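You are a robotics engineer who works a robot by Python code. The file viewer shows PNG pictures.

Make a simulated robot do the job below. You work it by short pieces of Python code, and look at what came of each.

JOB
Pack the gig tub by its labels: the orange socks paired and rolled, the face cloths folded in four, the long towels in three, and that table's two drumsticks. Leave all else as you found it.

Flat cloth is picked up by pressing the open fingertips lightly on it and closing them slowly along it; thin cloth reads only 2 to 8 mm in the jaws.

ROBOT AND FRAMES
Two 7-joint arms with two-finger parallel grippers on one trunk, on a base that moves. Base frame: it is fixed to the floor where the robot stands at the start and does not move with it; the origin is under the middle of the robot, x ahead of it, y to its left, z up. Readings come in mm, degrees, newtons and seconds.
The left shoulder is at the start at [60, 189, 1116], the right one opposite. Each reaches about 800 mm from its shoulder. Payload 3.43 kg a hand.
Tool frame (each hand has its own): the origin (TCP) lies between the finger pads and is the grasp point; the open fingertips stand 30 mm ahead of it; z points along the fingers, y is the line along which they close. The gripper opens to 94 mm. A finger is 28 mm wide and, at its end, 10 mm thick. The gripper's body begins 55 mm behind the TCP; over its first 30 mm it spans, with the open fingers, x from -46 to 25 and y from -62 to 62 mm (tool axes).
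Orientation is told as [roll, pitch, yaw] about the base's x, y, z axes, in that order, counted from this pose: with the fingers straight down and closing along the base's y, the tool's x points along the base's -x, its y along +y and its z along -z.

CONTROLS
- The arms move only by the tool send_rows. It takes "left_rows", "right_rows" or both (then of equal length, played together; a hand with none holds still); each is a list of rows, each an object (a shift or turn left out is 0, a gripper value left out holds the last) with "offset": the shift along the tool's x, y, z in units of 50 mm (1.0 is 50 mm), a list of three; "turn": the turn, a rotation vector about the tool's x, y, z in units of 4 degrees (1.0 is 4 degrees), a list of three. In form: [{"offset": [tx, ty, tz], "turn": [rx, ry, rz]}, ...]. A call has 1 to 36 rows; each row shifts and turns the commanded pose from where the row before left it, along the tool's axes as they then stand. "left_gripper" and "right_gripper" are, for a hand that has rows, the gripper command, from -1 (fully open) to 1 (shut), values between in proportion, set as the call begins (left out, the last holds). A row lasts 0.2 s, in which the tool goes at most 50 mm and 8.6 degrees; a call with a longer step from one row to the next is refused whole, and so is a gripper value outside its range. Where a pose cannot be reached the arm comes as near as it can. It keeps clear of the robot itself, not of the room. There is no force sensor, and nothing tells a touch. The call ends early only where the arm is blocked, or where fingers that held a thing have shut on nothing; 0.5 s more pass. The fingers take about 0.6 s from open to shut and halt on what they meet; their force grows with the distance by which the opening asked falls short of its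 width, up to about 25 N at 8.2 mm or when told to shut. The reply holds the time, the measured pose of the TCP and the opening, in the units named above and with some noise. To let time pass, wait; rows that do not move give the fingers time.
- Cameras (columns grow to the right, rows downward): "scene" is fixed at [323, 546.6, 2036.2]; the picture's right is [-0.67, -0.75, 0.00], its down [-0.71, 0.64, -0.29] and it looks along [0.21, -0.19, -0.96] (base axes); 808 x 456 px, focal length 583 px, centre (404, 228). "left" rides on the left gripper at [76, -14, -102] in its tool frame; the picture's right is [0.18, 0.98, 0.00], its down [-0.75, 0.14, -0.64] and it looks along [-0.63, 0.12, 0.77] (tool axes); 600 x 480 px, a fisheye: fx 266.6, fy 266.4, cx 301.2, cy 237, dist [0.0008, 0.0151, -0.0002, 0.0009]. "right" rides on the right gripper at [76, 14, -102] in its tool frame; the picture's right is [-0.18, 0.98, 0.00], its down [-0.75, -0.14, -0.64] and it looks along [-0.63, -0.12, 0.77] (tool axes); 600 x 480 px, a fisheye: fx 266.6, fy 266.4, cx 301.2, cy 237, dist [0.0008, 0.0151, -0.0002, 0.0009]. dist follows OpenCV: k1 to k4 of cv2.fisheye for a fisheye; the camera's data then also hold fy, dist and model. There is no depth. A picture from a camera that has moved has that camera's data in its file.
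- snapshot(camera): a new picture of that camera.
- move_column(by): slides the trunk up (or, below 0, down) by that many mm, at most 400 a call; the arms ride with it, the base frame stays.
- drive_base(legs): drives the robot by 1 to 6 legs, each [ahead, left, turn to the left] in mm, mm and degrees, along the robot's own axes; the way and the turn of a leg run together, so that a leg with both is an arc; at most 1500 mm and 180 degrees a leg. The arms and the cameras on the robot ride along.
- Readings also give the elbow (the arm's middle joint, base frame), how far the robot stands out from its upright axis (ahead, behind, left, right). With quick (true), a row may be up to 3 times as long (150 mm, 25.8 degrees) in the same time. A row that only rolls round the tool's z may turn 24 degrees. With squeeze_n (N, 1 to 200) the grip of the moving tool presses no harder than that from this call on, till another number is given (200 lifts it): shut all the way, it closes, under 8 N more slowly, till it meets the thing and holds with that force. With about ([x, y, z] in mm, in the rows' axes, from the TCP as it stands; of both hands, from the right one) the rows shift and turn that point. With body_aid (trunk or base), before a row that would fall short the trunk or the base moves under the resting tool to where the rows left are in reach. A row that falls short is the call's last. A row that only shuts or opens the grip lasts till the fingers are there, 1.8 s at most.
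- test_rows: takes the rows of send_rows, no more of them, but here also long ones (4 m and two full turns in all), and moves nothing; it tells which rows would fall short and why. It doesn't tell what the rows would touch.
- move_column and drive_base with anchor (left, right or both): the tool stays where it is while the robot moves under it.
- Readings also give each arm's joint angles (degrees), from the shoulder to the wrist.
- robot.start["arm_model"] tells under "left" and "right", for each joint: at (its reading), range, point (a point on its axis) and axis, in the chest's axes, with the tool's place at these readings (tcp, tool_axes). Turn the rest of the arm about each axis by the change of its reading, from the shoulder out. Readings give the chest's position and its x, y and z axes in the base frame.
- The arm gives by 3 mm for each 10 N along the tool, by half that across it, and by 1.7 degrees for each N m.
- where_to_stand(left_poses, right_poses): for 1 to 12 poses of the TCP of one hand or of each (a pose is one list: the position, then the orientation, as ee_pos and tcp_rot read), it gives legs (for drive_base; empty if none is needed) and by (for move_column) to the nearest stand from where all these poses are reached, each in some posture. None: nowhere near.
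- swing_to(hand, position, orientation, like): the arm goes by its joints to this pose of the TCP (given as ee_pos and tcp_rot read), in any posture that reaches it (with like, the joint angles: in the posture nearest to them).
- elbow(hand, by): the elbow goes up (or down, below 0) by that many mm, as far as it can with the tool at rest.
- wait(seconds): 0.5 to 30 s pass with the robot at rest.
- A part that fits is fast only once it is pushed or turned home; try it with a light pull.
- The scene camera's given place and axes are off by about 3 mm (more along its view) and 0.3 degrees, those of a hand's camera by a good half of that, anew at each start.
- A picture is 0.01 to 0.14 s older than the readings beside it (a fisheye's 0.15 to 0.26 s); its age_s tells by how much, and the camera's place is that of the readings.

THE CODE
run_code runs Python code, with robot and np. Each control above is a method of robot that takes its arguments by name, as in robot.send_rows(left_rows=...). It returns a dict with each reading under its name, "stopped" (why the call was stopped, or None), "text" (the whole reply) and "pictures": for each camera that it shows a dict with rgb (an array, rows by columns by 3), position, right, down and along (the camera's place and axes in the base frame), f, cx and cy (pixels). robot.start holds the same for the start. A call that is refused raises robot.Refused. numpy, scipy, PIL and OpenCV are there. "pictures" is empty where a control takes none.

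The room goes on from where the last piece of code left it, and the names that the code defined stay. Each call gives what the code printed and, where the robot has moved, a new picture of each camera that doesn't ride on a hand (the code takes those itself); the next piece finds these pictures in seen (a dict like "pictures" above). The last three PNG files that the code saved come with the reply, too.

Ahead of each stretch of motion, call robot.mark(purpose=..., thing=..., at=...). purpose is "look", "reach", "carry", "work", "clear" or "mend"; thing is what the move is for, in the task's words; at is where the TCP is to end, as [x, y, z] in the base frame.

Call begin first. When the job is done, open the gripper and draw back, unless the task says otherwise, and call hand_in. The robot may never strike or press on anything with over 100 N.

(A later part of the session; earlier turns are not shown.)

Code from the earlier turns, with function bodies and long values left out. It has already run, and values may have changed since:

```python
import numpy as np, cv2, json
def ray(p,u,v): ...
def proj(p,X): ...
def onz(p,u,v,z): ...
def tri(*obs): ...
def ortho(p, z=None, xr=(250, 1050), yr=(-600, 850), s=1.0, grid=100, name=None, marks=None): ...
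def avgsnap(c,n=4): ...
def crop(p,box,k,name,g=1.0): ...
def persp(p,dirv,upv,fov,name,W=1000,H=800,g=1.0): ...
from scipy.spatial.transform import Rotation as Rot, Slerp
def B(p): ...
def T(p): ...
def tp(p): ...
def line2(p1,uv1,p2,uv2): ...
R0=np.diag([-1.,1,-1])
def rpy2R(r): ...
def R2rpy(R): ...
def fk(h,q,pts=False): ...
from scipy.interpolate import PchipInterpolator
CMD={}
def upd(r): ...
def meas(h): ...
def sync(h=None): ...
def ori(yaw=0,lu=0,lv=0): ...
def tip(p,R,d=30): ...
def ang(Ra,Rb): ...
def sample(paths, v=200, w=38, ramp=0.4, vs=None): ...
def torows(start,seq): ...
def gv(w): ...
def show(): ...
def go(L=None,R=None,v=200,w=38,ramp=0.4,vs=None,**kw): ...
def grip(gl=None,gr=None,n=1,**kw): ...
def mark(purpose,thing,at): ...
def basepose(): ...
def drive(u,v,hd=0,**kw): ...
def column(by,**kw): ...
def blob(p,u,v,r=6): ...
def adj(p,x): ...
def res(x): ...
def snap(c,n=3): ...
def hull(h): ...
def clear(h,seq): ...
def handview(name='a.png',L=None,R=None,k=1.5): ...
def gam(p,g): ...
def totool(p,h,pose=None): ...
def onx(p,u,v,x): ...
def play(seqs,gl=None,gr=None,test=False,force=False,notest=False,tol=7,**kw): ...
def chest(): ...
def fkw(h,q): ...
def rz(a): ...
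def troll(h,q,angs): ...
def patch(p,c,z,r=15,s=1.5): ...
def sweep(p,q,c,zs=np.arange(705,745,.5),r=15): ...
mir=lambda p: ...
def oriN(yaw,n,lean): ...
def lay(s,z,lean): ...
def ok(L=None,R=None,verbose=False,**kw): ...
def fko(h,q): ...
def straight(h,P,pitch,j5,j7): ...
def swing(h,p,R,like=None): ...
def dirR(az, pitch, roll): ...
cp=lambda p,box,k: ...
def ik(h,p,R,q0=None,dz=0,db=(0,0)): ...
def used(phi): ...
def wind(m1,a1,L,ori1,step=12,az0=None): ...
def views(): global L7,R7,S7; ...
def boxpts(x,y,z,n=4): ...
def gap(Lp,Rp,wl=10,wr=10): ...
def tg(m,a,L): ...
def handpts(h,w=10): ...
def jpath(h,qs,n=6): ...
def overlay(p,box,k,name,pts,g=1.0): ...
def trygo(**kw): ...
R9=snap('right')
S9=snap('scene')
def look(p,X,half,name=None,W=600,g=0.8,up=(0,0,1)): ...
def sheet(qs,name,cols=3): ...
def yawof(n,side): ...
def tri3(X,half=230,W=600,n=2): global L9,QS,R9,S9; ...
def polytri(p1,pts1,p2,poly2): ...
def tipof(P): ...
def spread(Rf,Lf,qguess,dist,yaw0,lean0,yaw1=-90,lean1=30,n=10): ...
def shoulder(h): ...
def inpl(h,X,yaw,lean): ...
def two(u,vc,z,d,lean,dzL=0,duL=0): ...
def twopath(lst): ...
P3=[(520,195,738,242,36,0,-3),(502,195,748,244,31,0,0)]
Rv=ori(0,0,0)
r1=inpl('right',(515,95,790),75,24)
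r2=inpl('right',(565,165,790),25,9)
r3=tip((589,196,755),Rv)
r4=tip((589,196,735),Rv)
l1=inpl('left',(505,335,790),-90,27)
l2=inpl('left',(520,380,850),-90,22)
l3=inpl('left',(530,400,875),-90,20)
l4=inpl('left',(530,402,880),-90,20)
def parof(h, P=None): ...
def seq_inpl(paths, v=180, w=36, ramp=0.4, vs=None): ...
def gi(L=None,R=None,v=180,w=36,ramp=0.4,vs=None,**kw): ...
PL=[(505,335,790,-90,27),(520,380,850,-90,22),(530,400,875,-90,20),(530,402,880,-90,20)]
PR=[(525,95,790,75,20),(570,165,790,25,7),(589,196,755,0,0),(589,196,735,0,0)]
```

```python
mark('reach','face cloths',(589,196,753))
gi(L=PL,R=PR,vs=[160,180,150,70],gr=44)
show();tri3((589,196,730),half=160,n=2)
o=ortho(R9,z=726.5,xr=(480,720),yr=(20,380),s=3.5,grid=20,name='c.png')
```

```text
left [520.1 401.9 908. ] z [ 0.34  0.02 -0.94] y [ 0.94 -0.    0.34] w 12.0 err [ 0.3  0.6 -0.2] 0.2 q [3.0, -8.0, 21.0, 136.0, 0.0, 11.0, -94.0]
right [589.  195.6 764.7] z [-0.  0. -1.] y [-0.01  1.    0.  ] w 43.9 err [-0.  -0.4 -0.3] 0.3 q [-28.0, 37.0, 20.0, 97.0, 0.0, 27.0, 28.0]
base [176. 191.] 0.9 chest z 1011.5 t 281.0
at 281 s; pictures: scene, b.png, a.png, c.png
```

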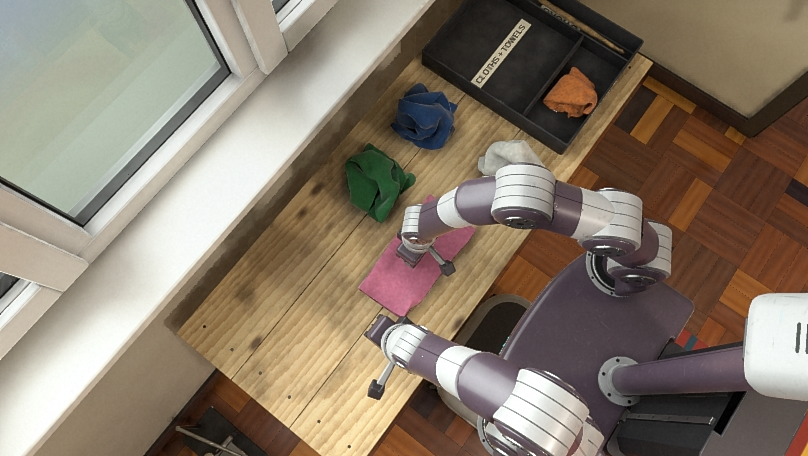

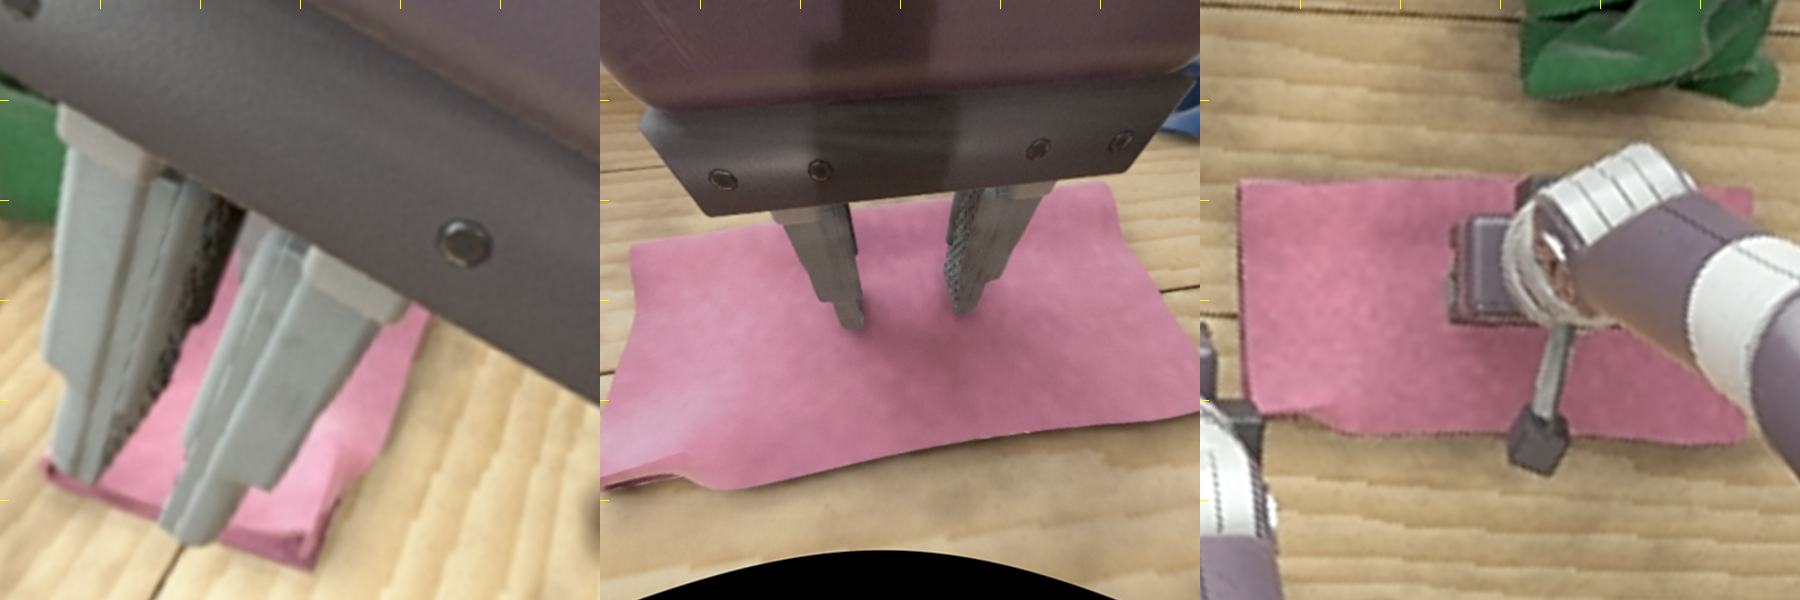

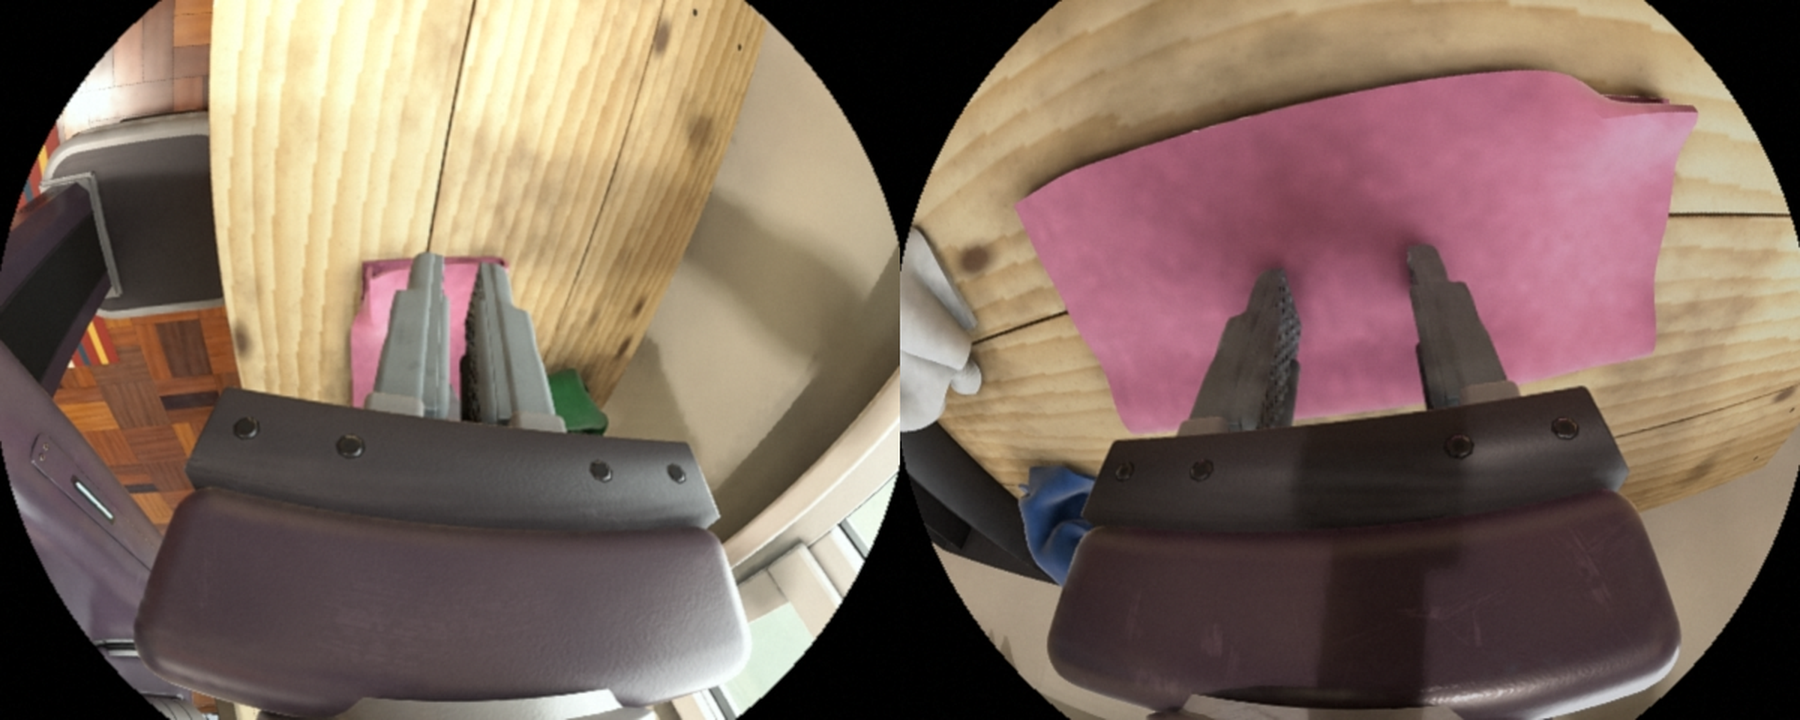

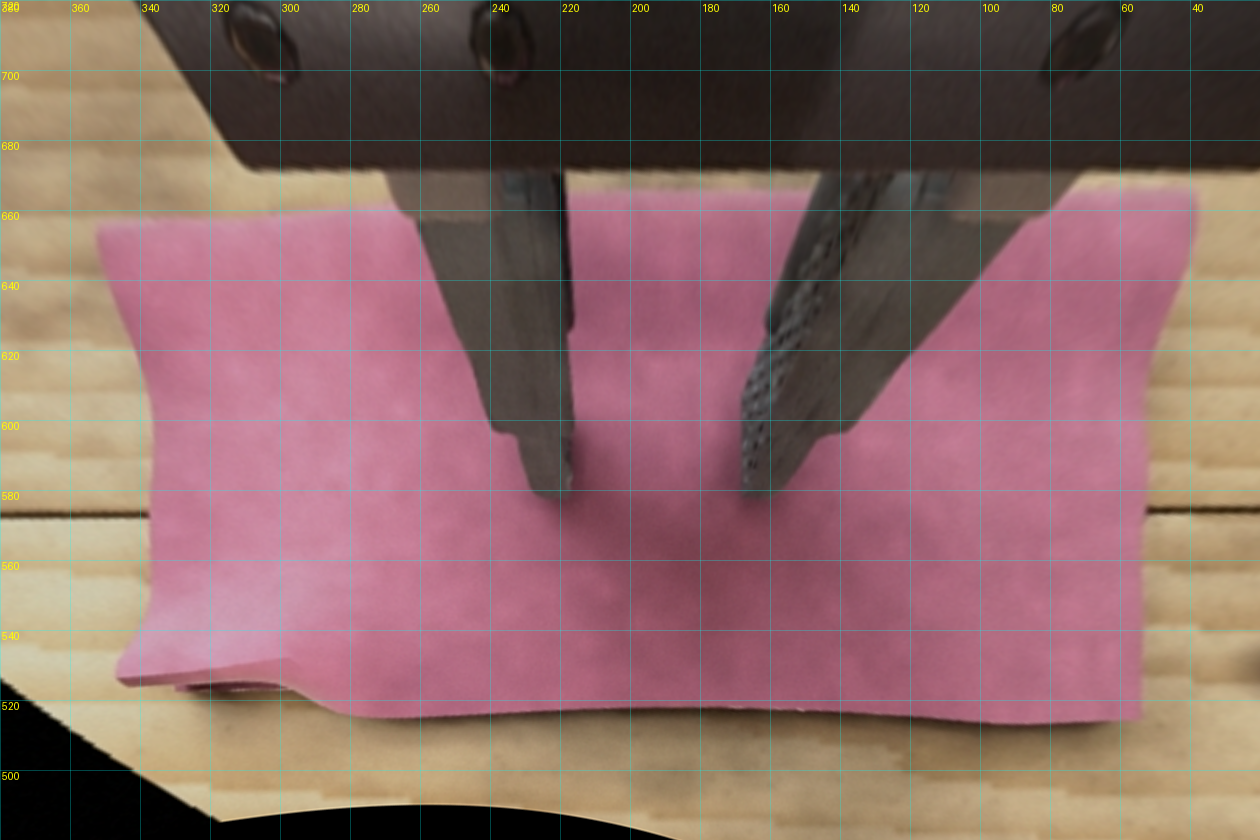

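```python
mark('reach','face cloths',(589,195,753))
go(R=[tip((589,195,723),ori(0))],v=30)
upd(robot.wait(seconds=0.5));show()
R9=snap('right',2);look(R9,(589,196,725),70,W=900,name='c.png');
```

```text
left [519.2 401.  908. ] z [ 0.34  0.02 -0.94] y [ 0.94 -0.    0.34] w 12.0 err [-0.5 -0.3 -0.2] 0.2 q [3.0, -8.0, 21.0, 136.0, 0.0, 11.0, -94.0]
right [588.7 194.9 755.5] z [-0.  0. -1.] y [0. 1. 0.] w 43.9 err [-0.3 -0.1  2.5] 0.1 q [-28.0, 38.0, 20.0, 96.0, 0.0, 26.0, 28.0]
base [176. 191.] 0.9 chest z 1011.9 t 283.0
at 283 s; pictures: scene, c.png
```

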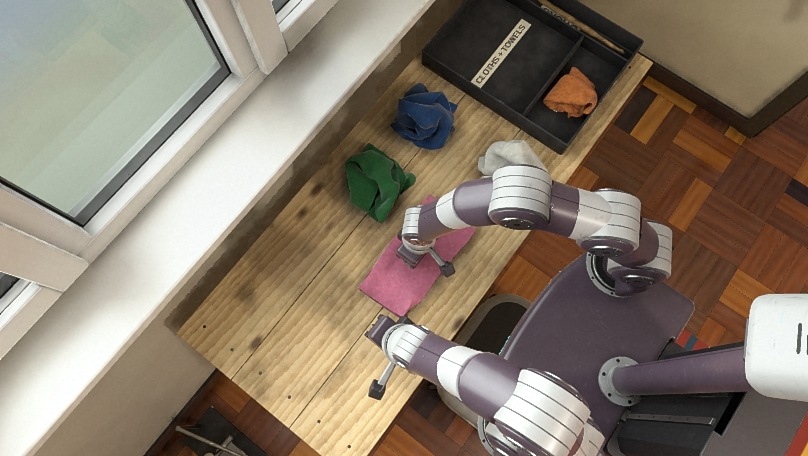

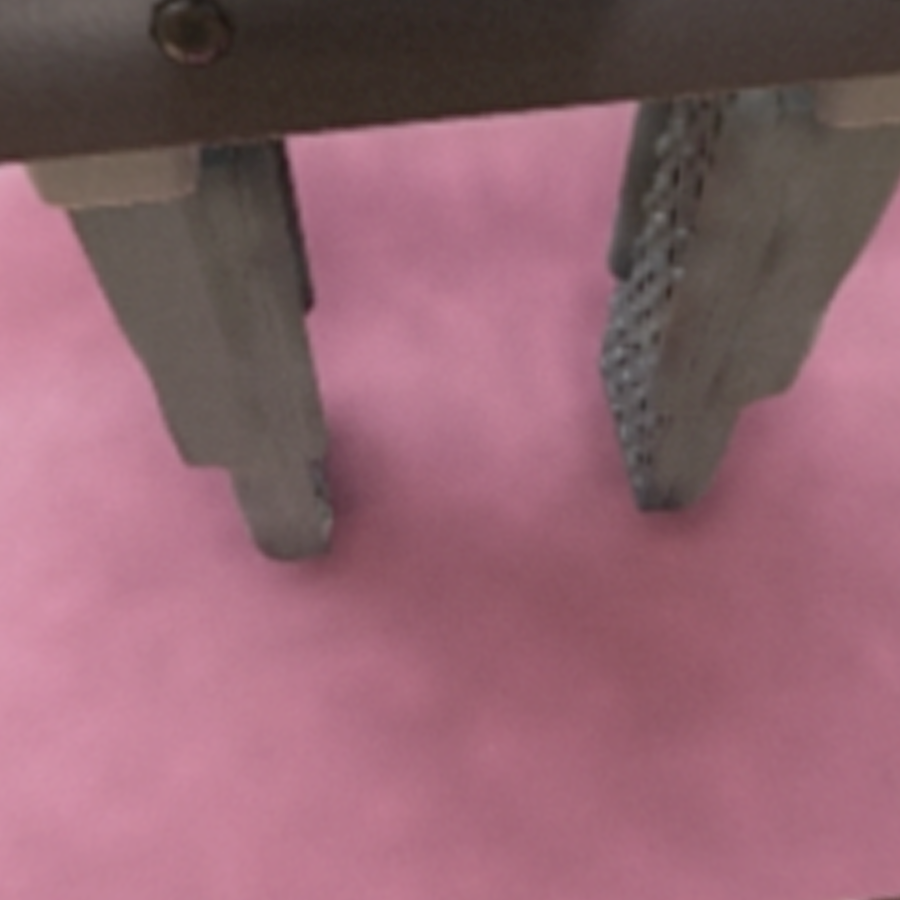

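```python
mark('work','face cloths',(589,195,753))
grip(gr=0,squeeze_n=25)
upd(robot.wait(seconds=0.5));show()
tri3((589,196,730),half=160,n=2)
```

```text
left [519.5 401.1 908. ] z [ 0.34  0.02 -0.94] y [ 0.94 -0.    0.34] w 12.0 err [-0.3 -0.2 -0.2] 0.2 q [3.0, -8.0, 21.0, 136.0, 0.0, 11.0, -94.0]
right [589.4 194.5 755.6] z [-0. -0. -1.] y [-0.  1. -0.] w 8.5 err [ 0.4 -0.5  2.6] 0.1 q [-28.0, 38.0, 20.0, 96.0, -0.0, 26.0, 29.0]
base [176. 191.] 0.9 chest z 1011.9 t 284.8
at 285 s; pictures: scene, b.png, a.png
```

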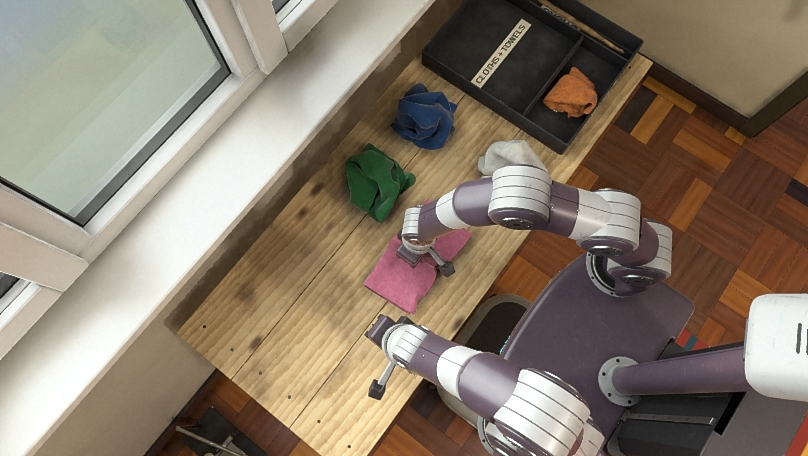

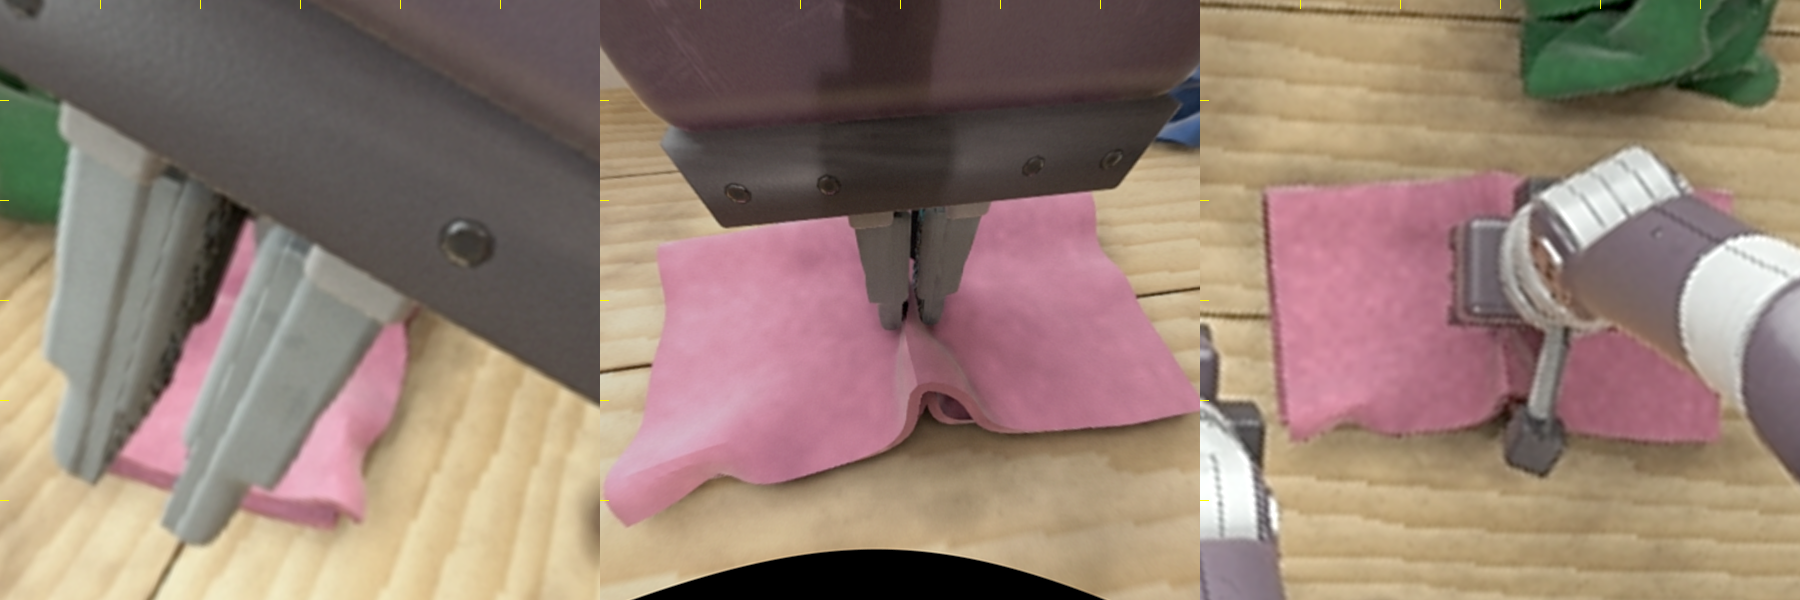

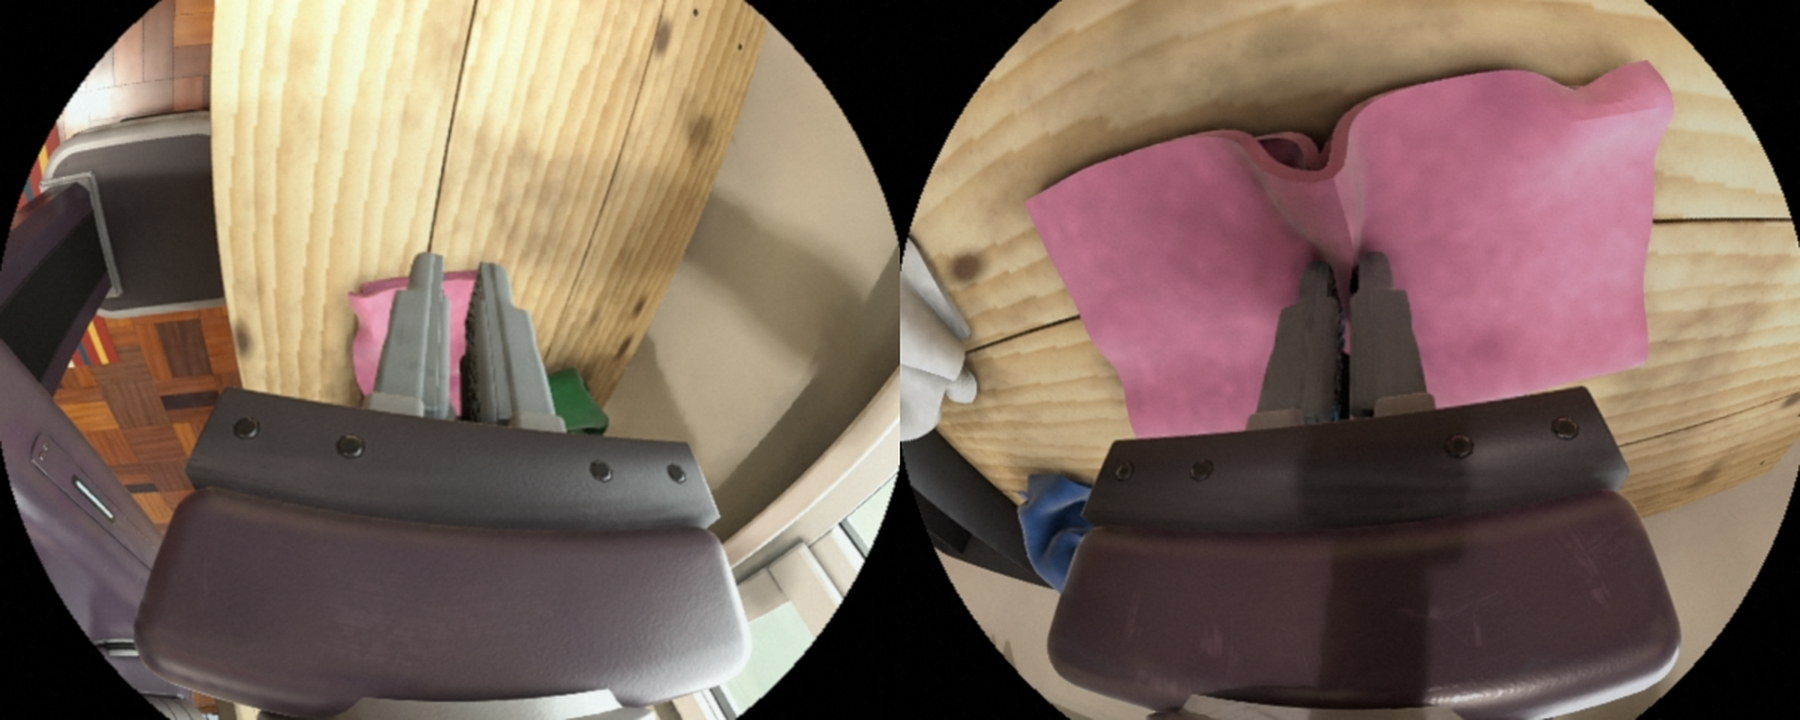

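```python
mark('work','face cloths',(589,195,800))
go(R=[tip((589,195,772),ori(0))],v=60)
show();tri3((589,196,750),half=160,n=1)
```

```text
left [519.7 401.2 907.8] z [ 0.34  0.02 -0.94] y [ 0.94 -0.    0.34] w 12.0 err [-0.1 -0.1 -0.4] 0.2 q [3.0, -8.0, 21.0, 136.0, 0.0, 11.0, -94.0]
right [588.9 194.8 801.8] z [-0. -0. -1.] y [-0.  1. -0.] w 8.3 err [-0.1 -0.2 -0.2] 0.3 q [-28.0, 32.0, 18.0, 98.0, -0.0, 32.0, 29.0]
base [176. 191.] 0.9 chest z 1011.7 t 286.6
at 287 s; pictures: scene, b.png, a.png
```

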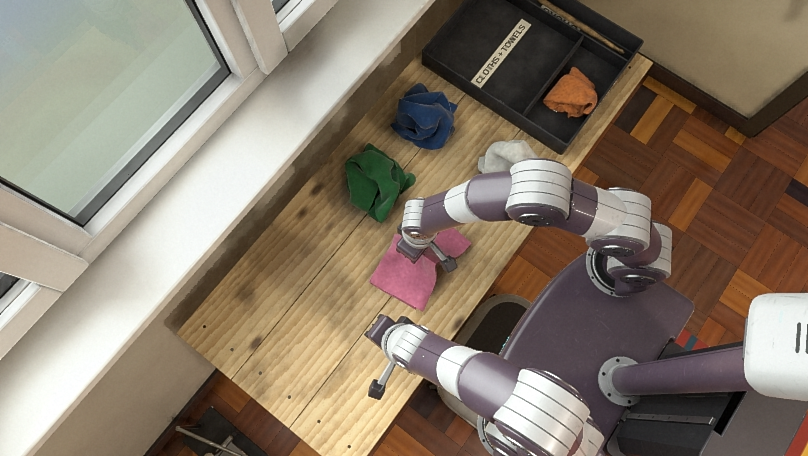

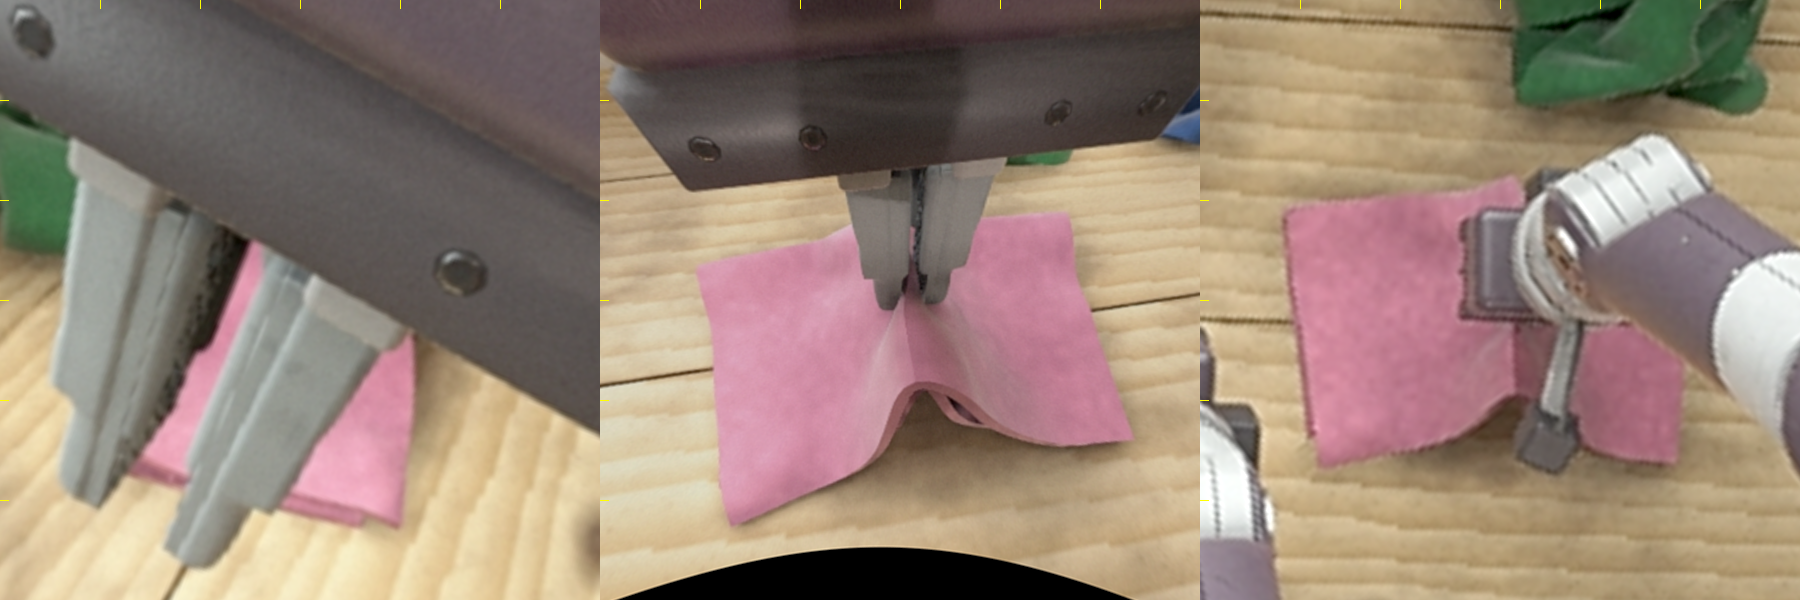

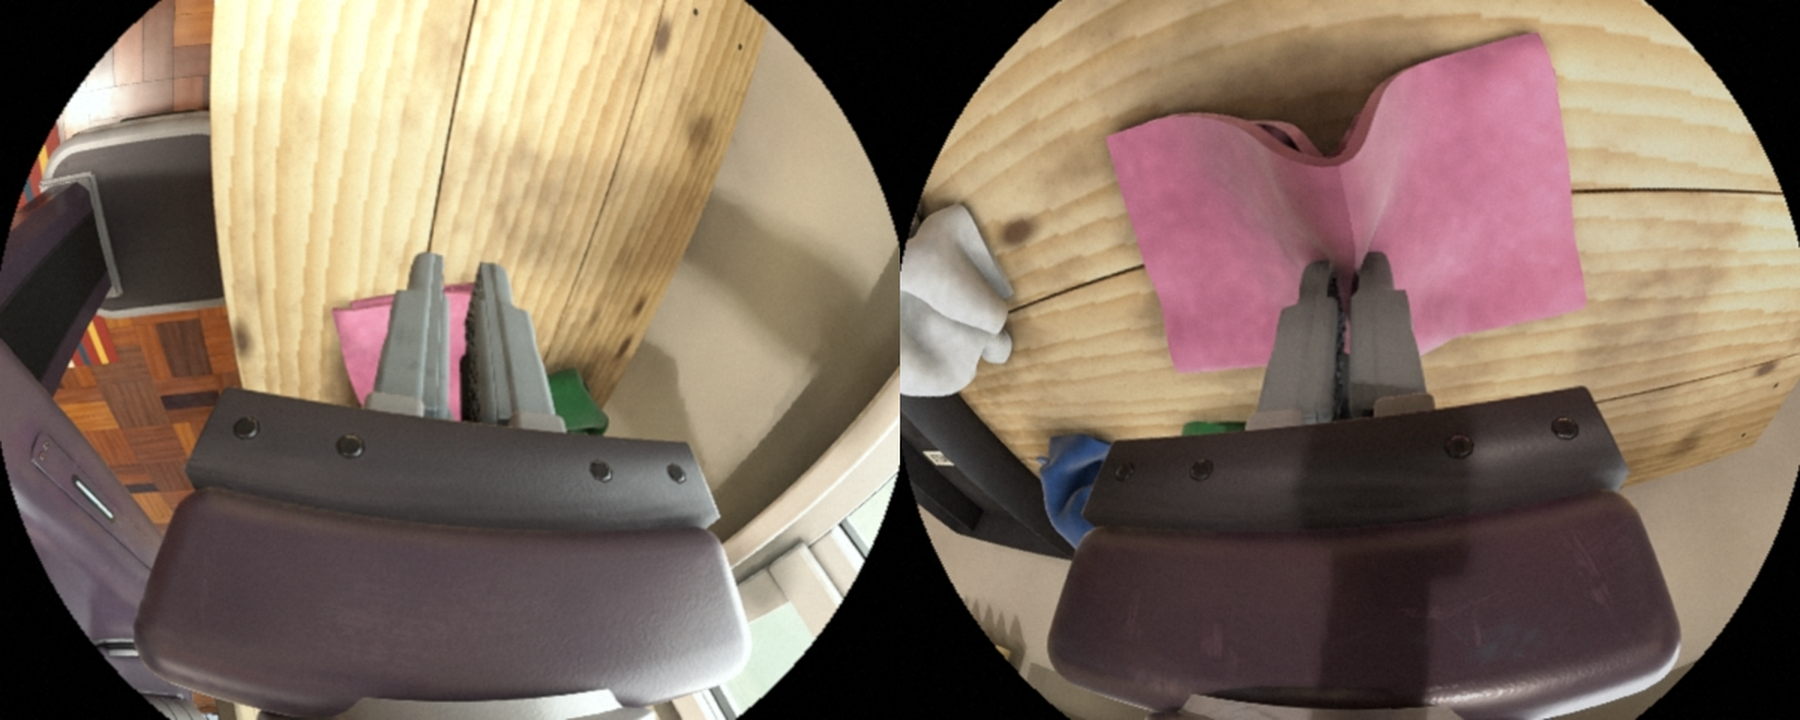

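```python
PR=[(589,195,850,0,0),(600,170,905,25,8),(640,60,935,90,22)]
mark('carry','face cloths',(630,58,963))
gi(R=PR,vs=[90,120,150],test=True)
gi(R=PR,vs=[90,120,150])
upd(robot.wait(seconds=0.5));show();tri3((640,60,870),half=160,n=1)
```

```text
right rows 22 clear sill,table (183, 139)
every row is in reach
left [519.4 400.6 907.9] z [ 0.34  0.02 -0.94] y [ 0.94 -0.    0.34] w 12.0 err [-0.4 -0.7 -0.3] 0.2 q [3.0, -8.0, 21.0, 136.0, 0.0, 11.0, -94.0]
right [628.5  57.3 962.8] z [ 0.37  0.05 -0.93] y [-0.93  0.01 -0.37] w 7.5 err [-0.4 -1.2 -0. ] 0.1 q [-7.0, 4.0, 15.0, 114.0, 0.0, 26.0, -83.0]
base [176. 191.] 0.9 chest z 1011.6 t 292.4
at 293 s; pictures: scene, b.png, a.png
```

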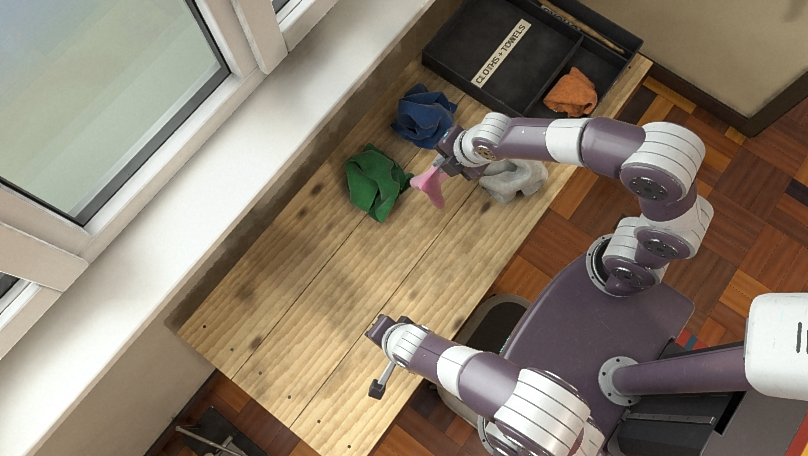

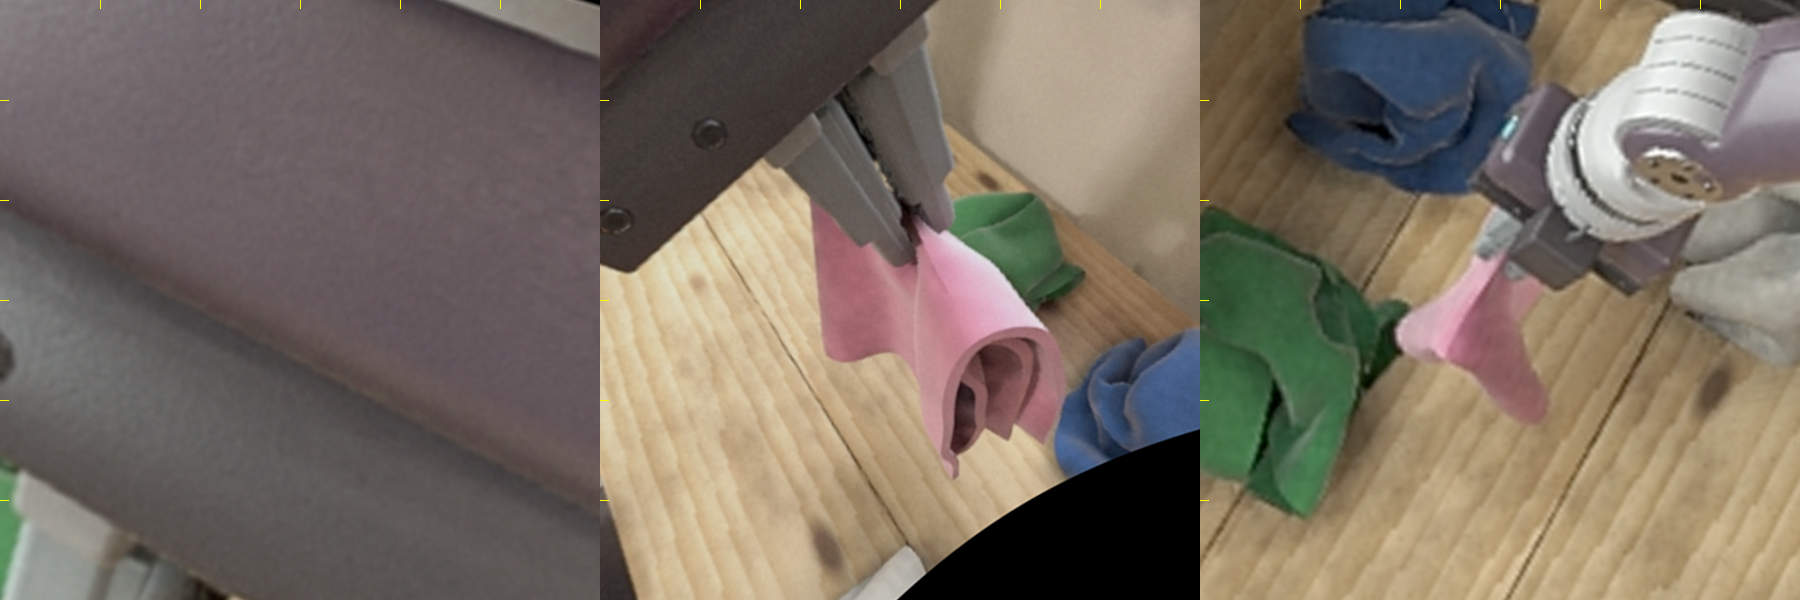

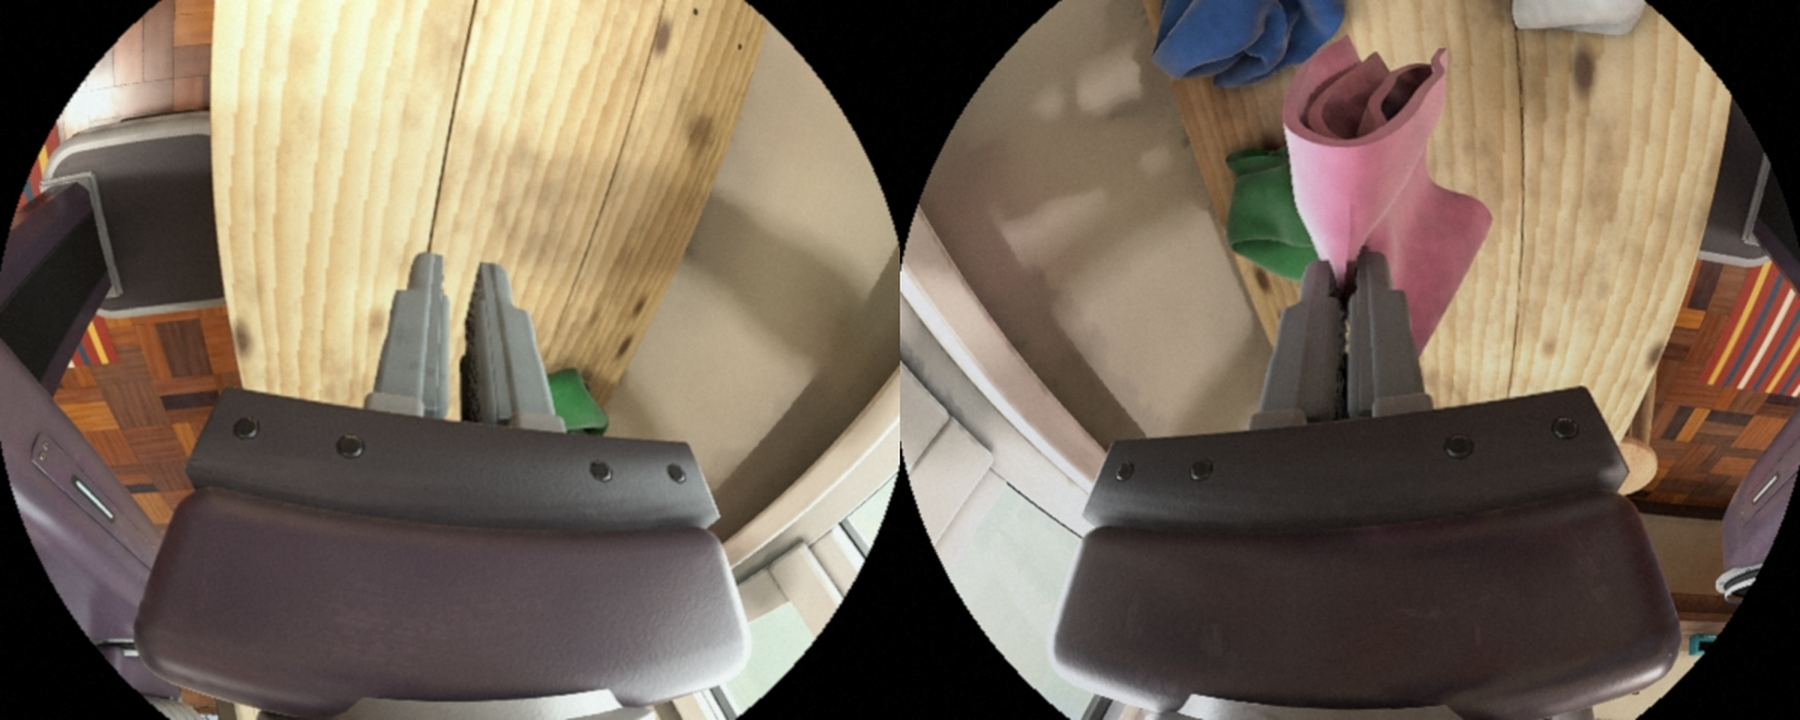

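```python
mark('carry','face cloths',(628,-233,963))
drive(177,-100);show()
S9=snap('scene',3)
o=ortho(S9,z=779,xr=(430,930),yr=(-620,-20),s=1.6,grid=50,name='c.png')
R9=snap('right',2)
o=ortho(R9,z=779,xr=(430,930),yr=(-620,-20),s=1.6,grid=50,name='b.png')
```

```text
left [521.5 109.7 907.8] z [ 0.34  0.02 -0.94] y [ 0.94 -0.02  0.34] w 12.0 err [0. 0. 0.] 0.0 q [3.0, -8.0, 21.0, 136.0, 0.0, 11.0, -94.0]
right [ 626.2 -235.3  962.9] z [ 0.37  0.05 -0.93] y [-0.93  0.02 -0.37] w 7.5 err [0. 0. 0.] 0.0 q [-7.0, 4.0, 15.0, 114.0, 0.0, 26.0, -83.0]
base [173. -95.] -0.1 chest z 1011.7 t 295.2
at 296 s; pictures: scene, c.png, b.png
```

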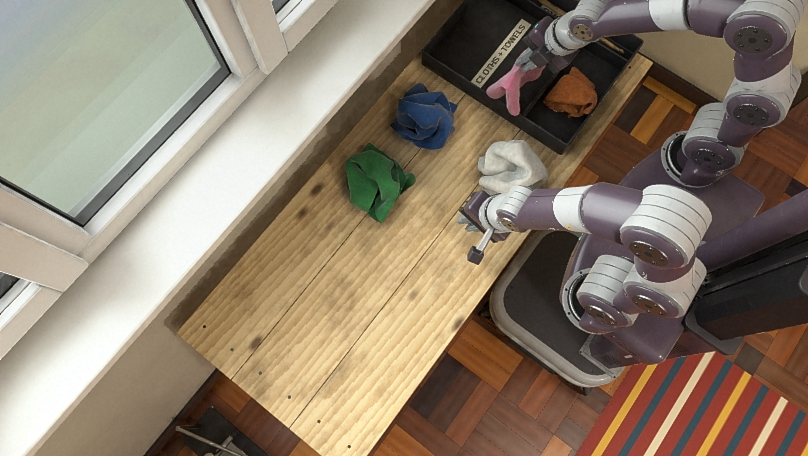

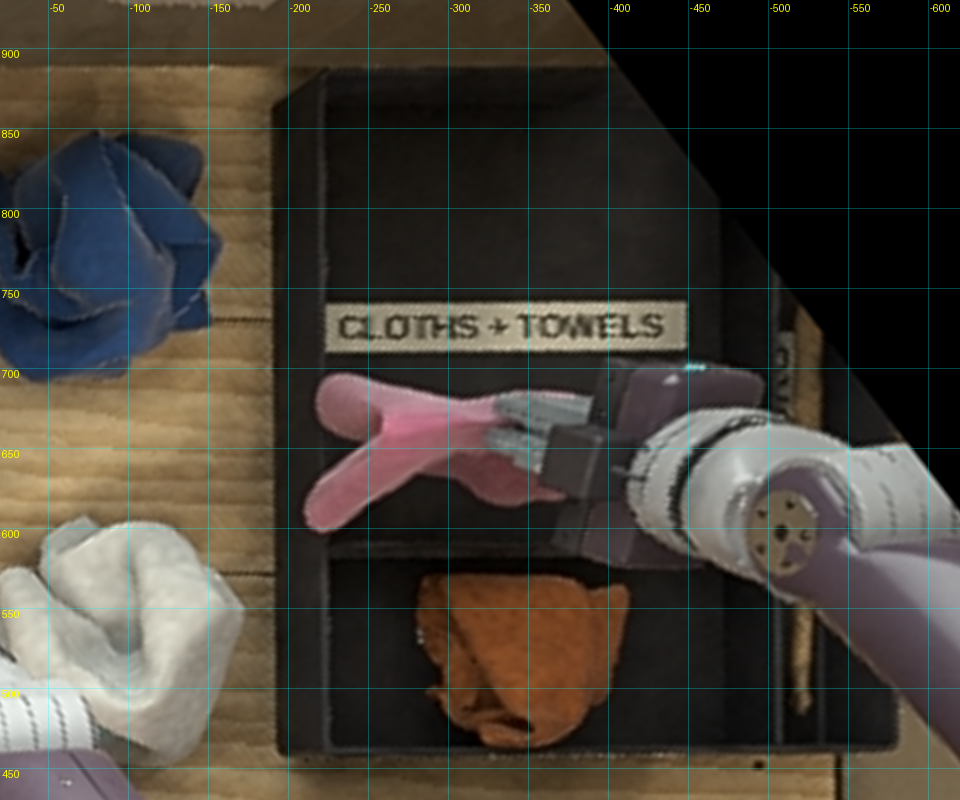

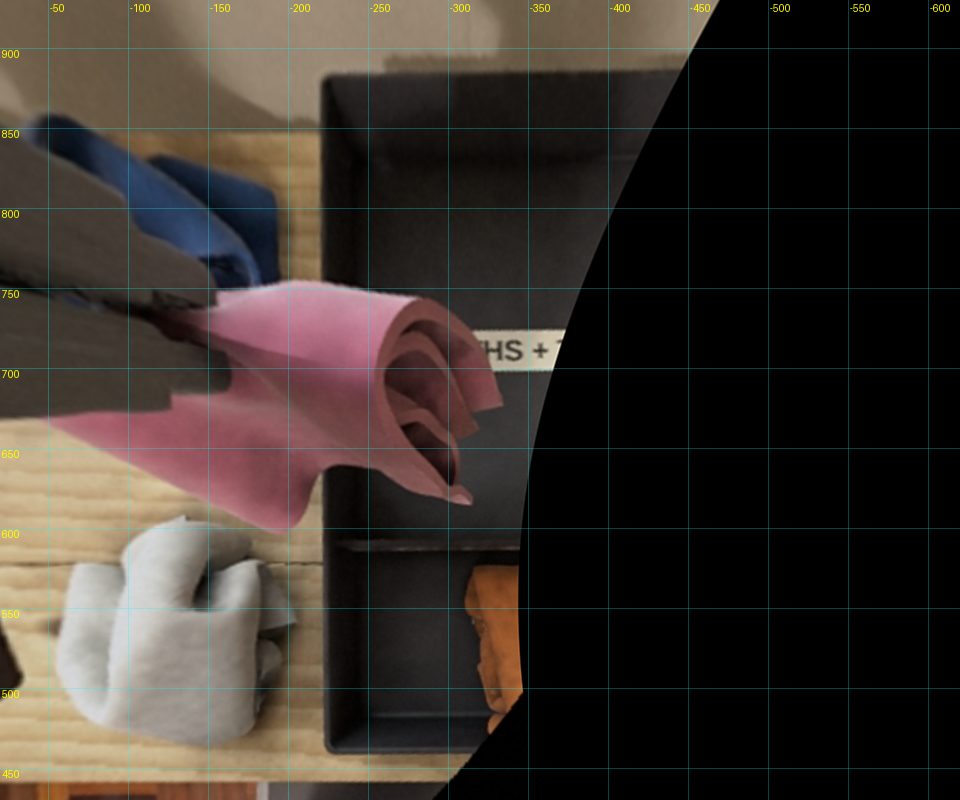

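```python
def Rl(lean,yaw=90): return ori(yaw,lean,0)
PP=[tip((760,-370,925),Rl(30)),tip((835,-430,880),Rl(36))]
PQ=[tip((835,-430,850),Rl(38)),tip((805,-430,812),Rl(42)),tip((775,-430,772),Rl(46)),tip((758,-430,742),Rl(50))]
for p in PP+PQ: print(*ik('right',*p))
go(R=PP+PQ,v=100,test=True);
mark('carry','face cloths',PP[-1][0])
go(R=PP,v=150)
upd(robot.wait(seconds=0.7));show()
tri3((840,-430,790),half=170,n=1)
o=ortho(R9,z=765,xr=(580,930),yr=(-620,-200),s=2.4,grid=25,name='c.png')
```

```text
[  12.   23.   14.   91.   14.   24. -114.] 0.0
[  17.   38.   16.   72.   28.   22. -130.] 0.0
[  18.   35.   30.   65.   37.   18. -140.] 0.0
[ 19.  48.   2.  97. -64. -14. -42.] 0.0
[ 21.  43.  19.  96. -37. -26. -71.] 0.0
[ 23.  43.  28.  94. -31. -36. -80.] 0.0
right rows 25 clear sill,table (18, 27)
right hand would fall short: row 23, 24, 25 (row 23: joint 3, 7 at its end (1 is at the shoulder); short by 21.0 mm and 2.0 degrees; another posture of the arm reaches the last pose; with body_aid the robot looks for a place from which the rows are in reach)
left [521.8 107.8 908.3] z [ 0.34  0.02 -0.94] y [ 0.94 -0.02  0.34] w 12.0 err [ 0.4 -1.9  0.5] 0.1 q [3.0, -8.0, 21.0, 136.0, 0.0, 11.0, -94.0]
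right [ 817.3 -431.   903.7] z [ 0.59  0.   -0.81] y [-0.81 -0.   -0.59] w 7.4 err [-0.  -1.  -0.6] 0.2 q [17.0, 38.0, 15.0, 73.0, 29.0, 22.0, -132.0]
base [173. -95.] -0.1 chest z 1011.8 t 300.8
at 301 s; pictures: scene, b.png, a.png, c.png
```

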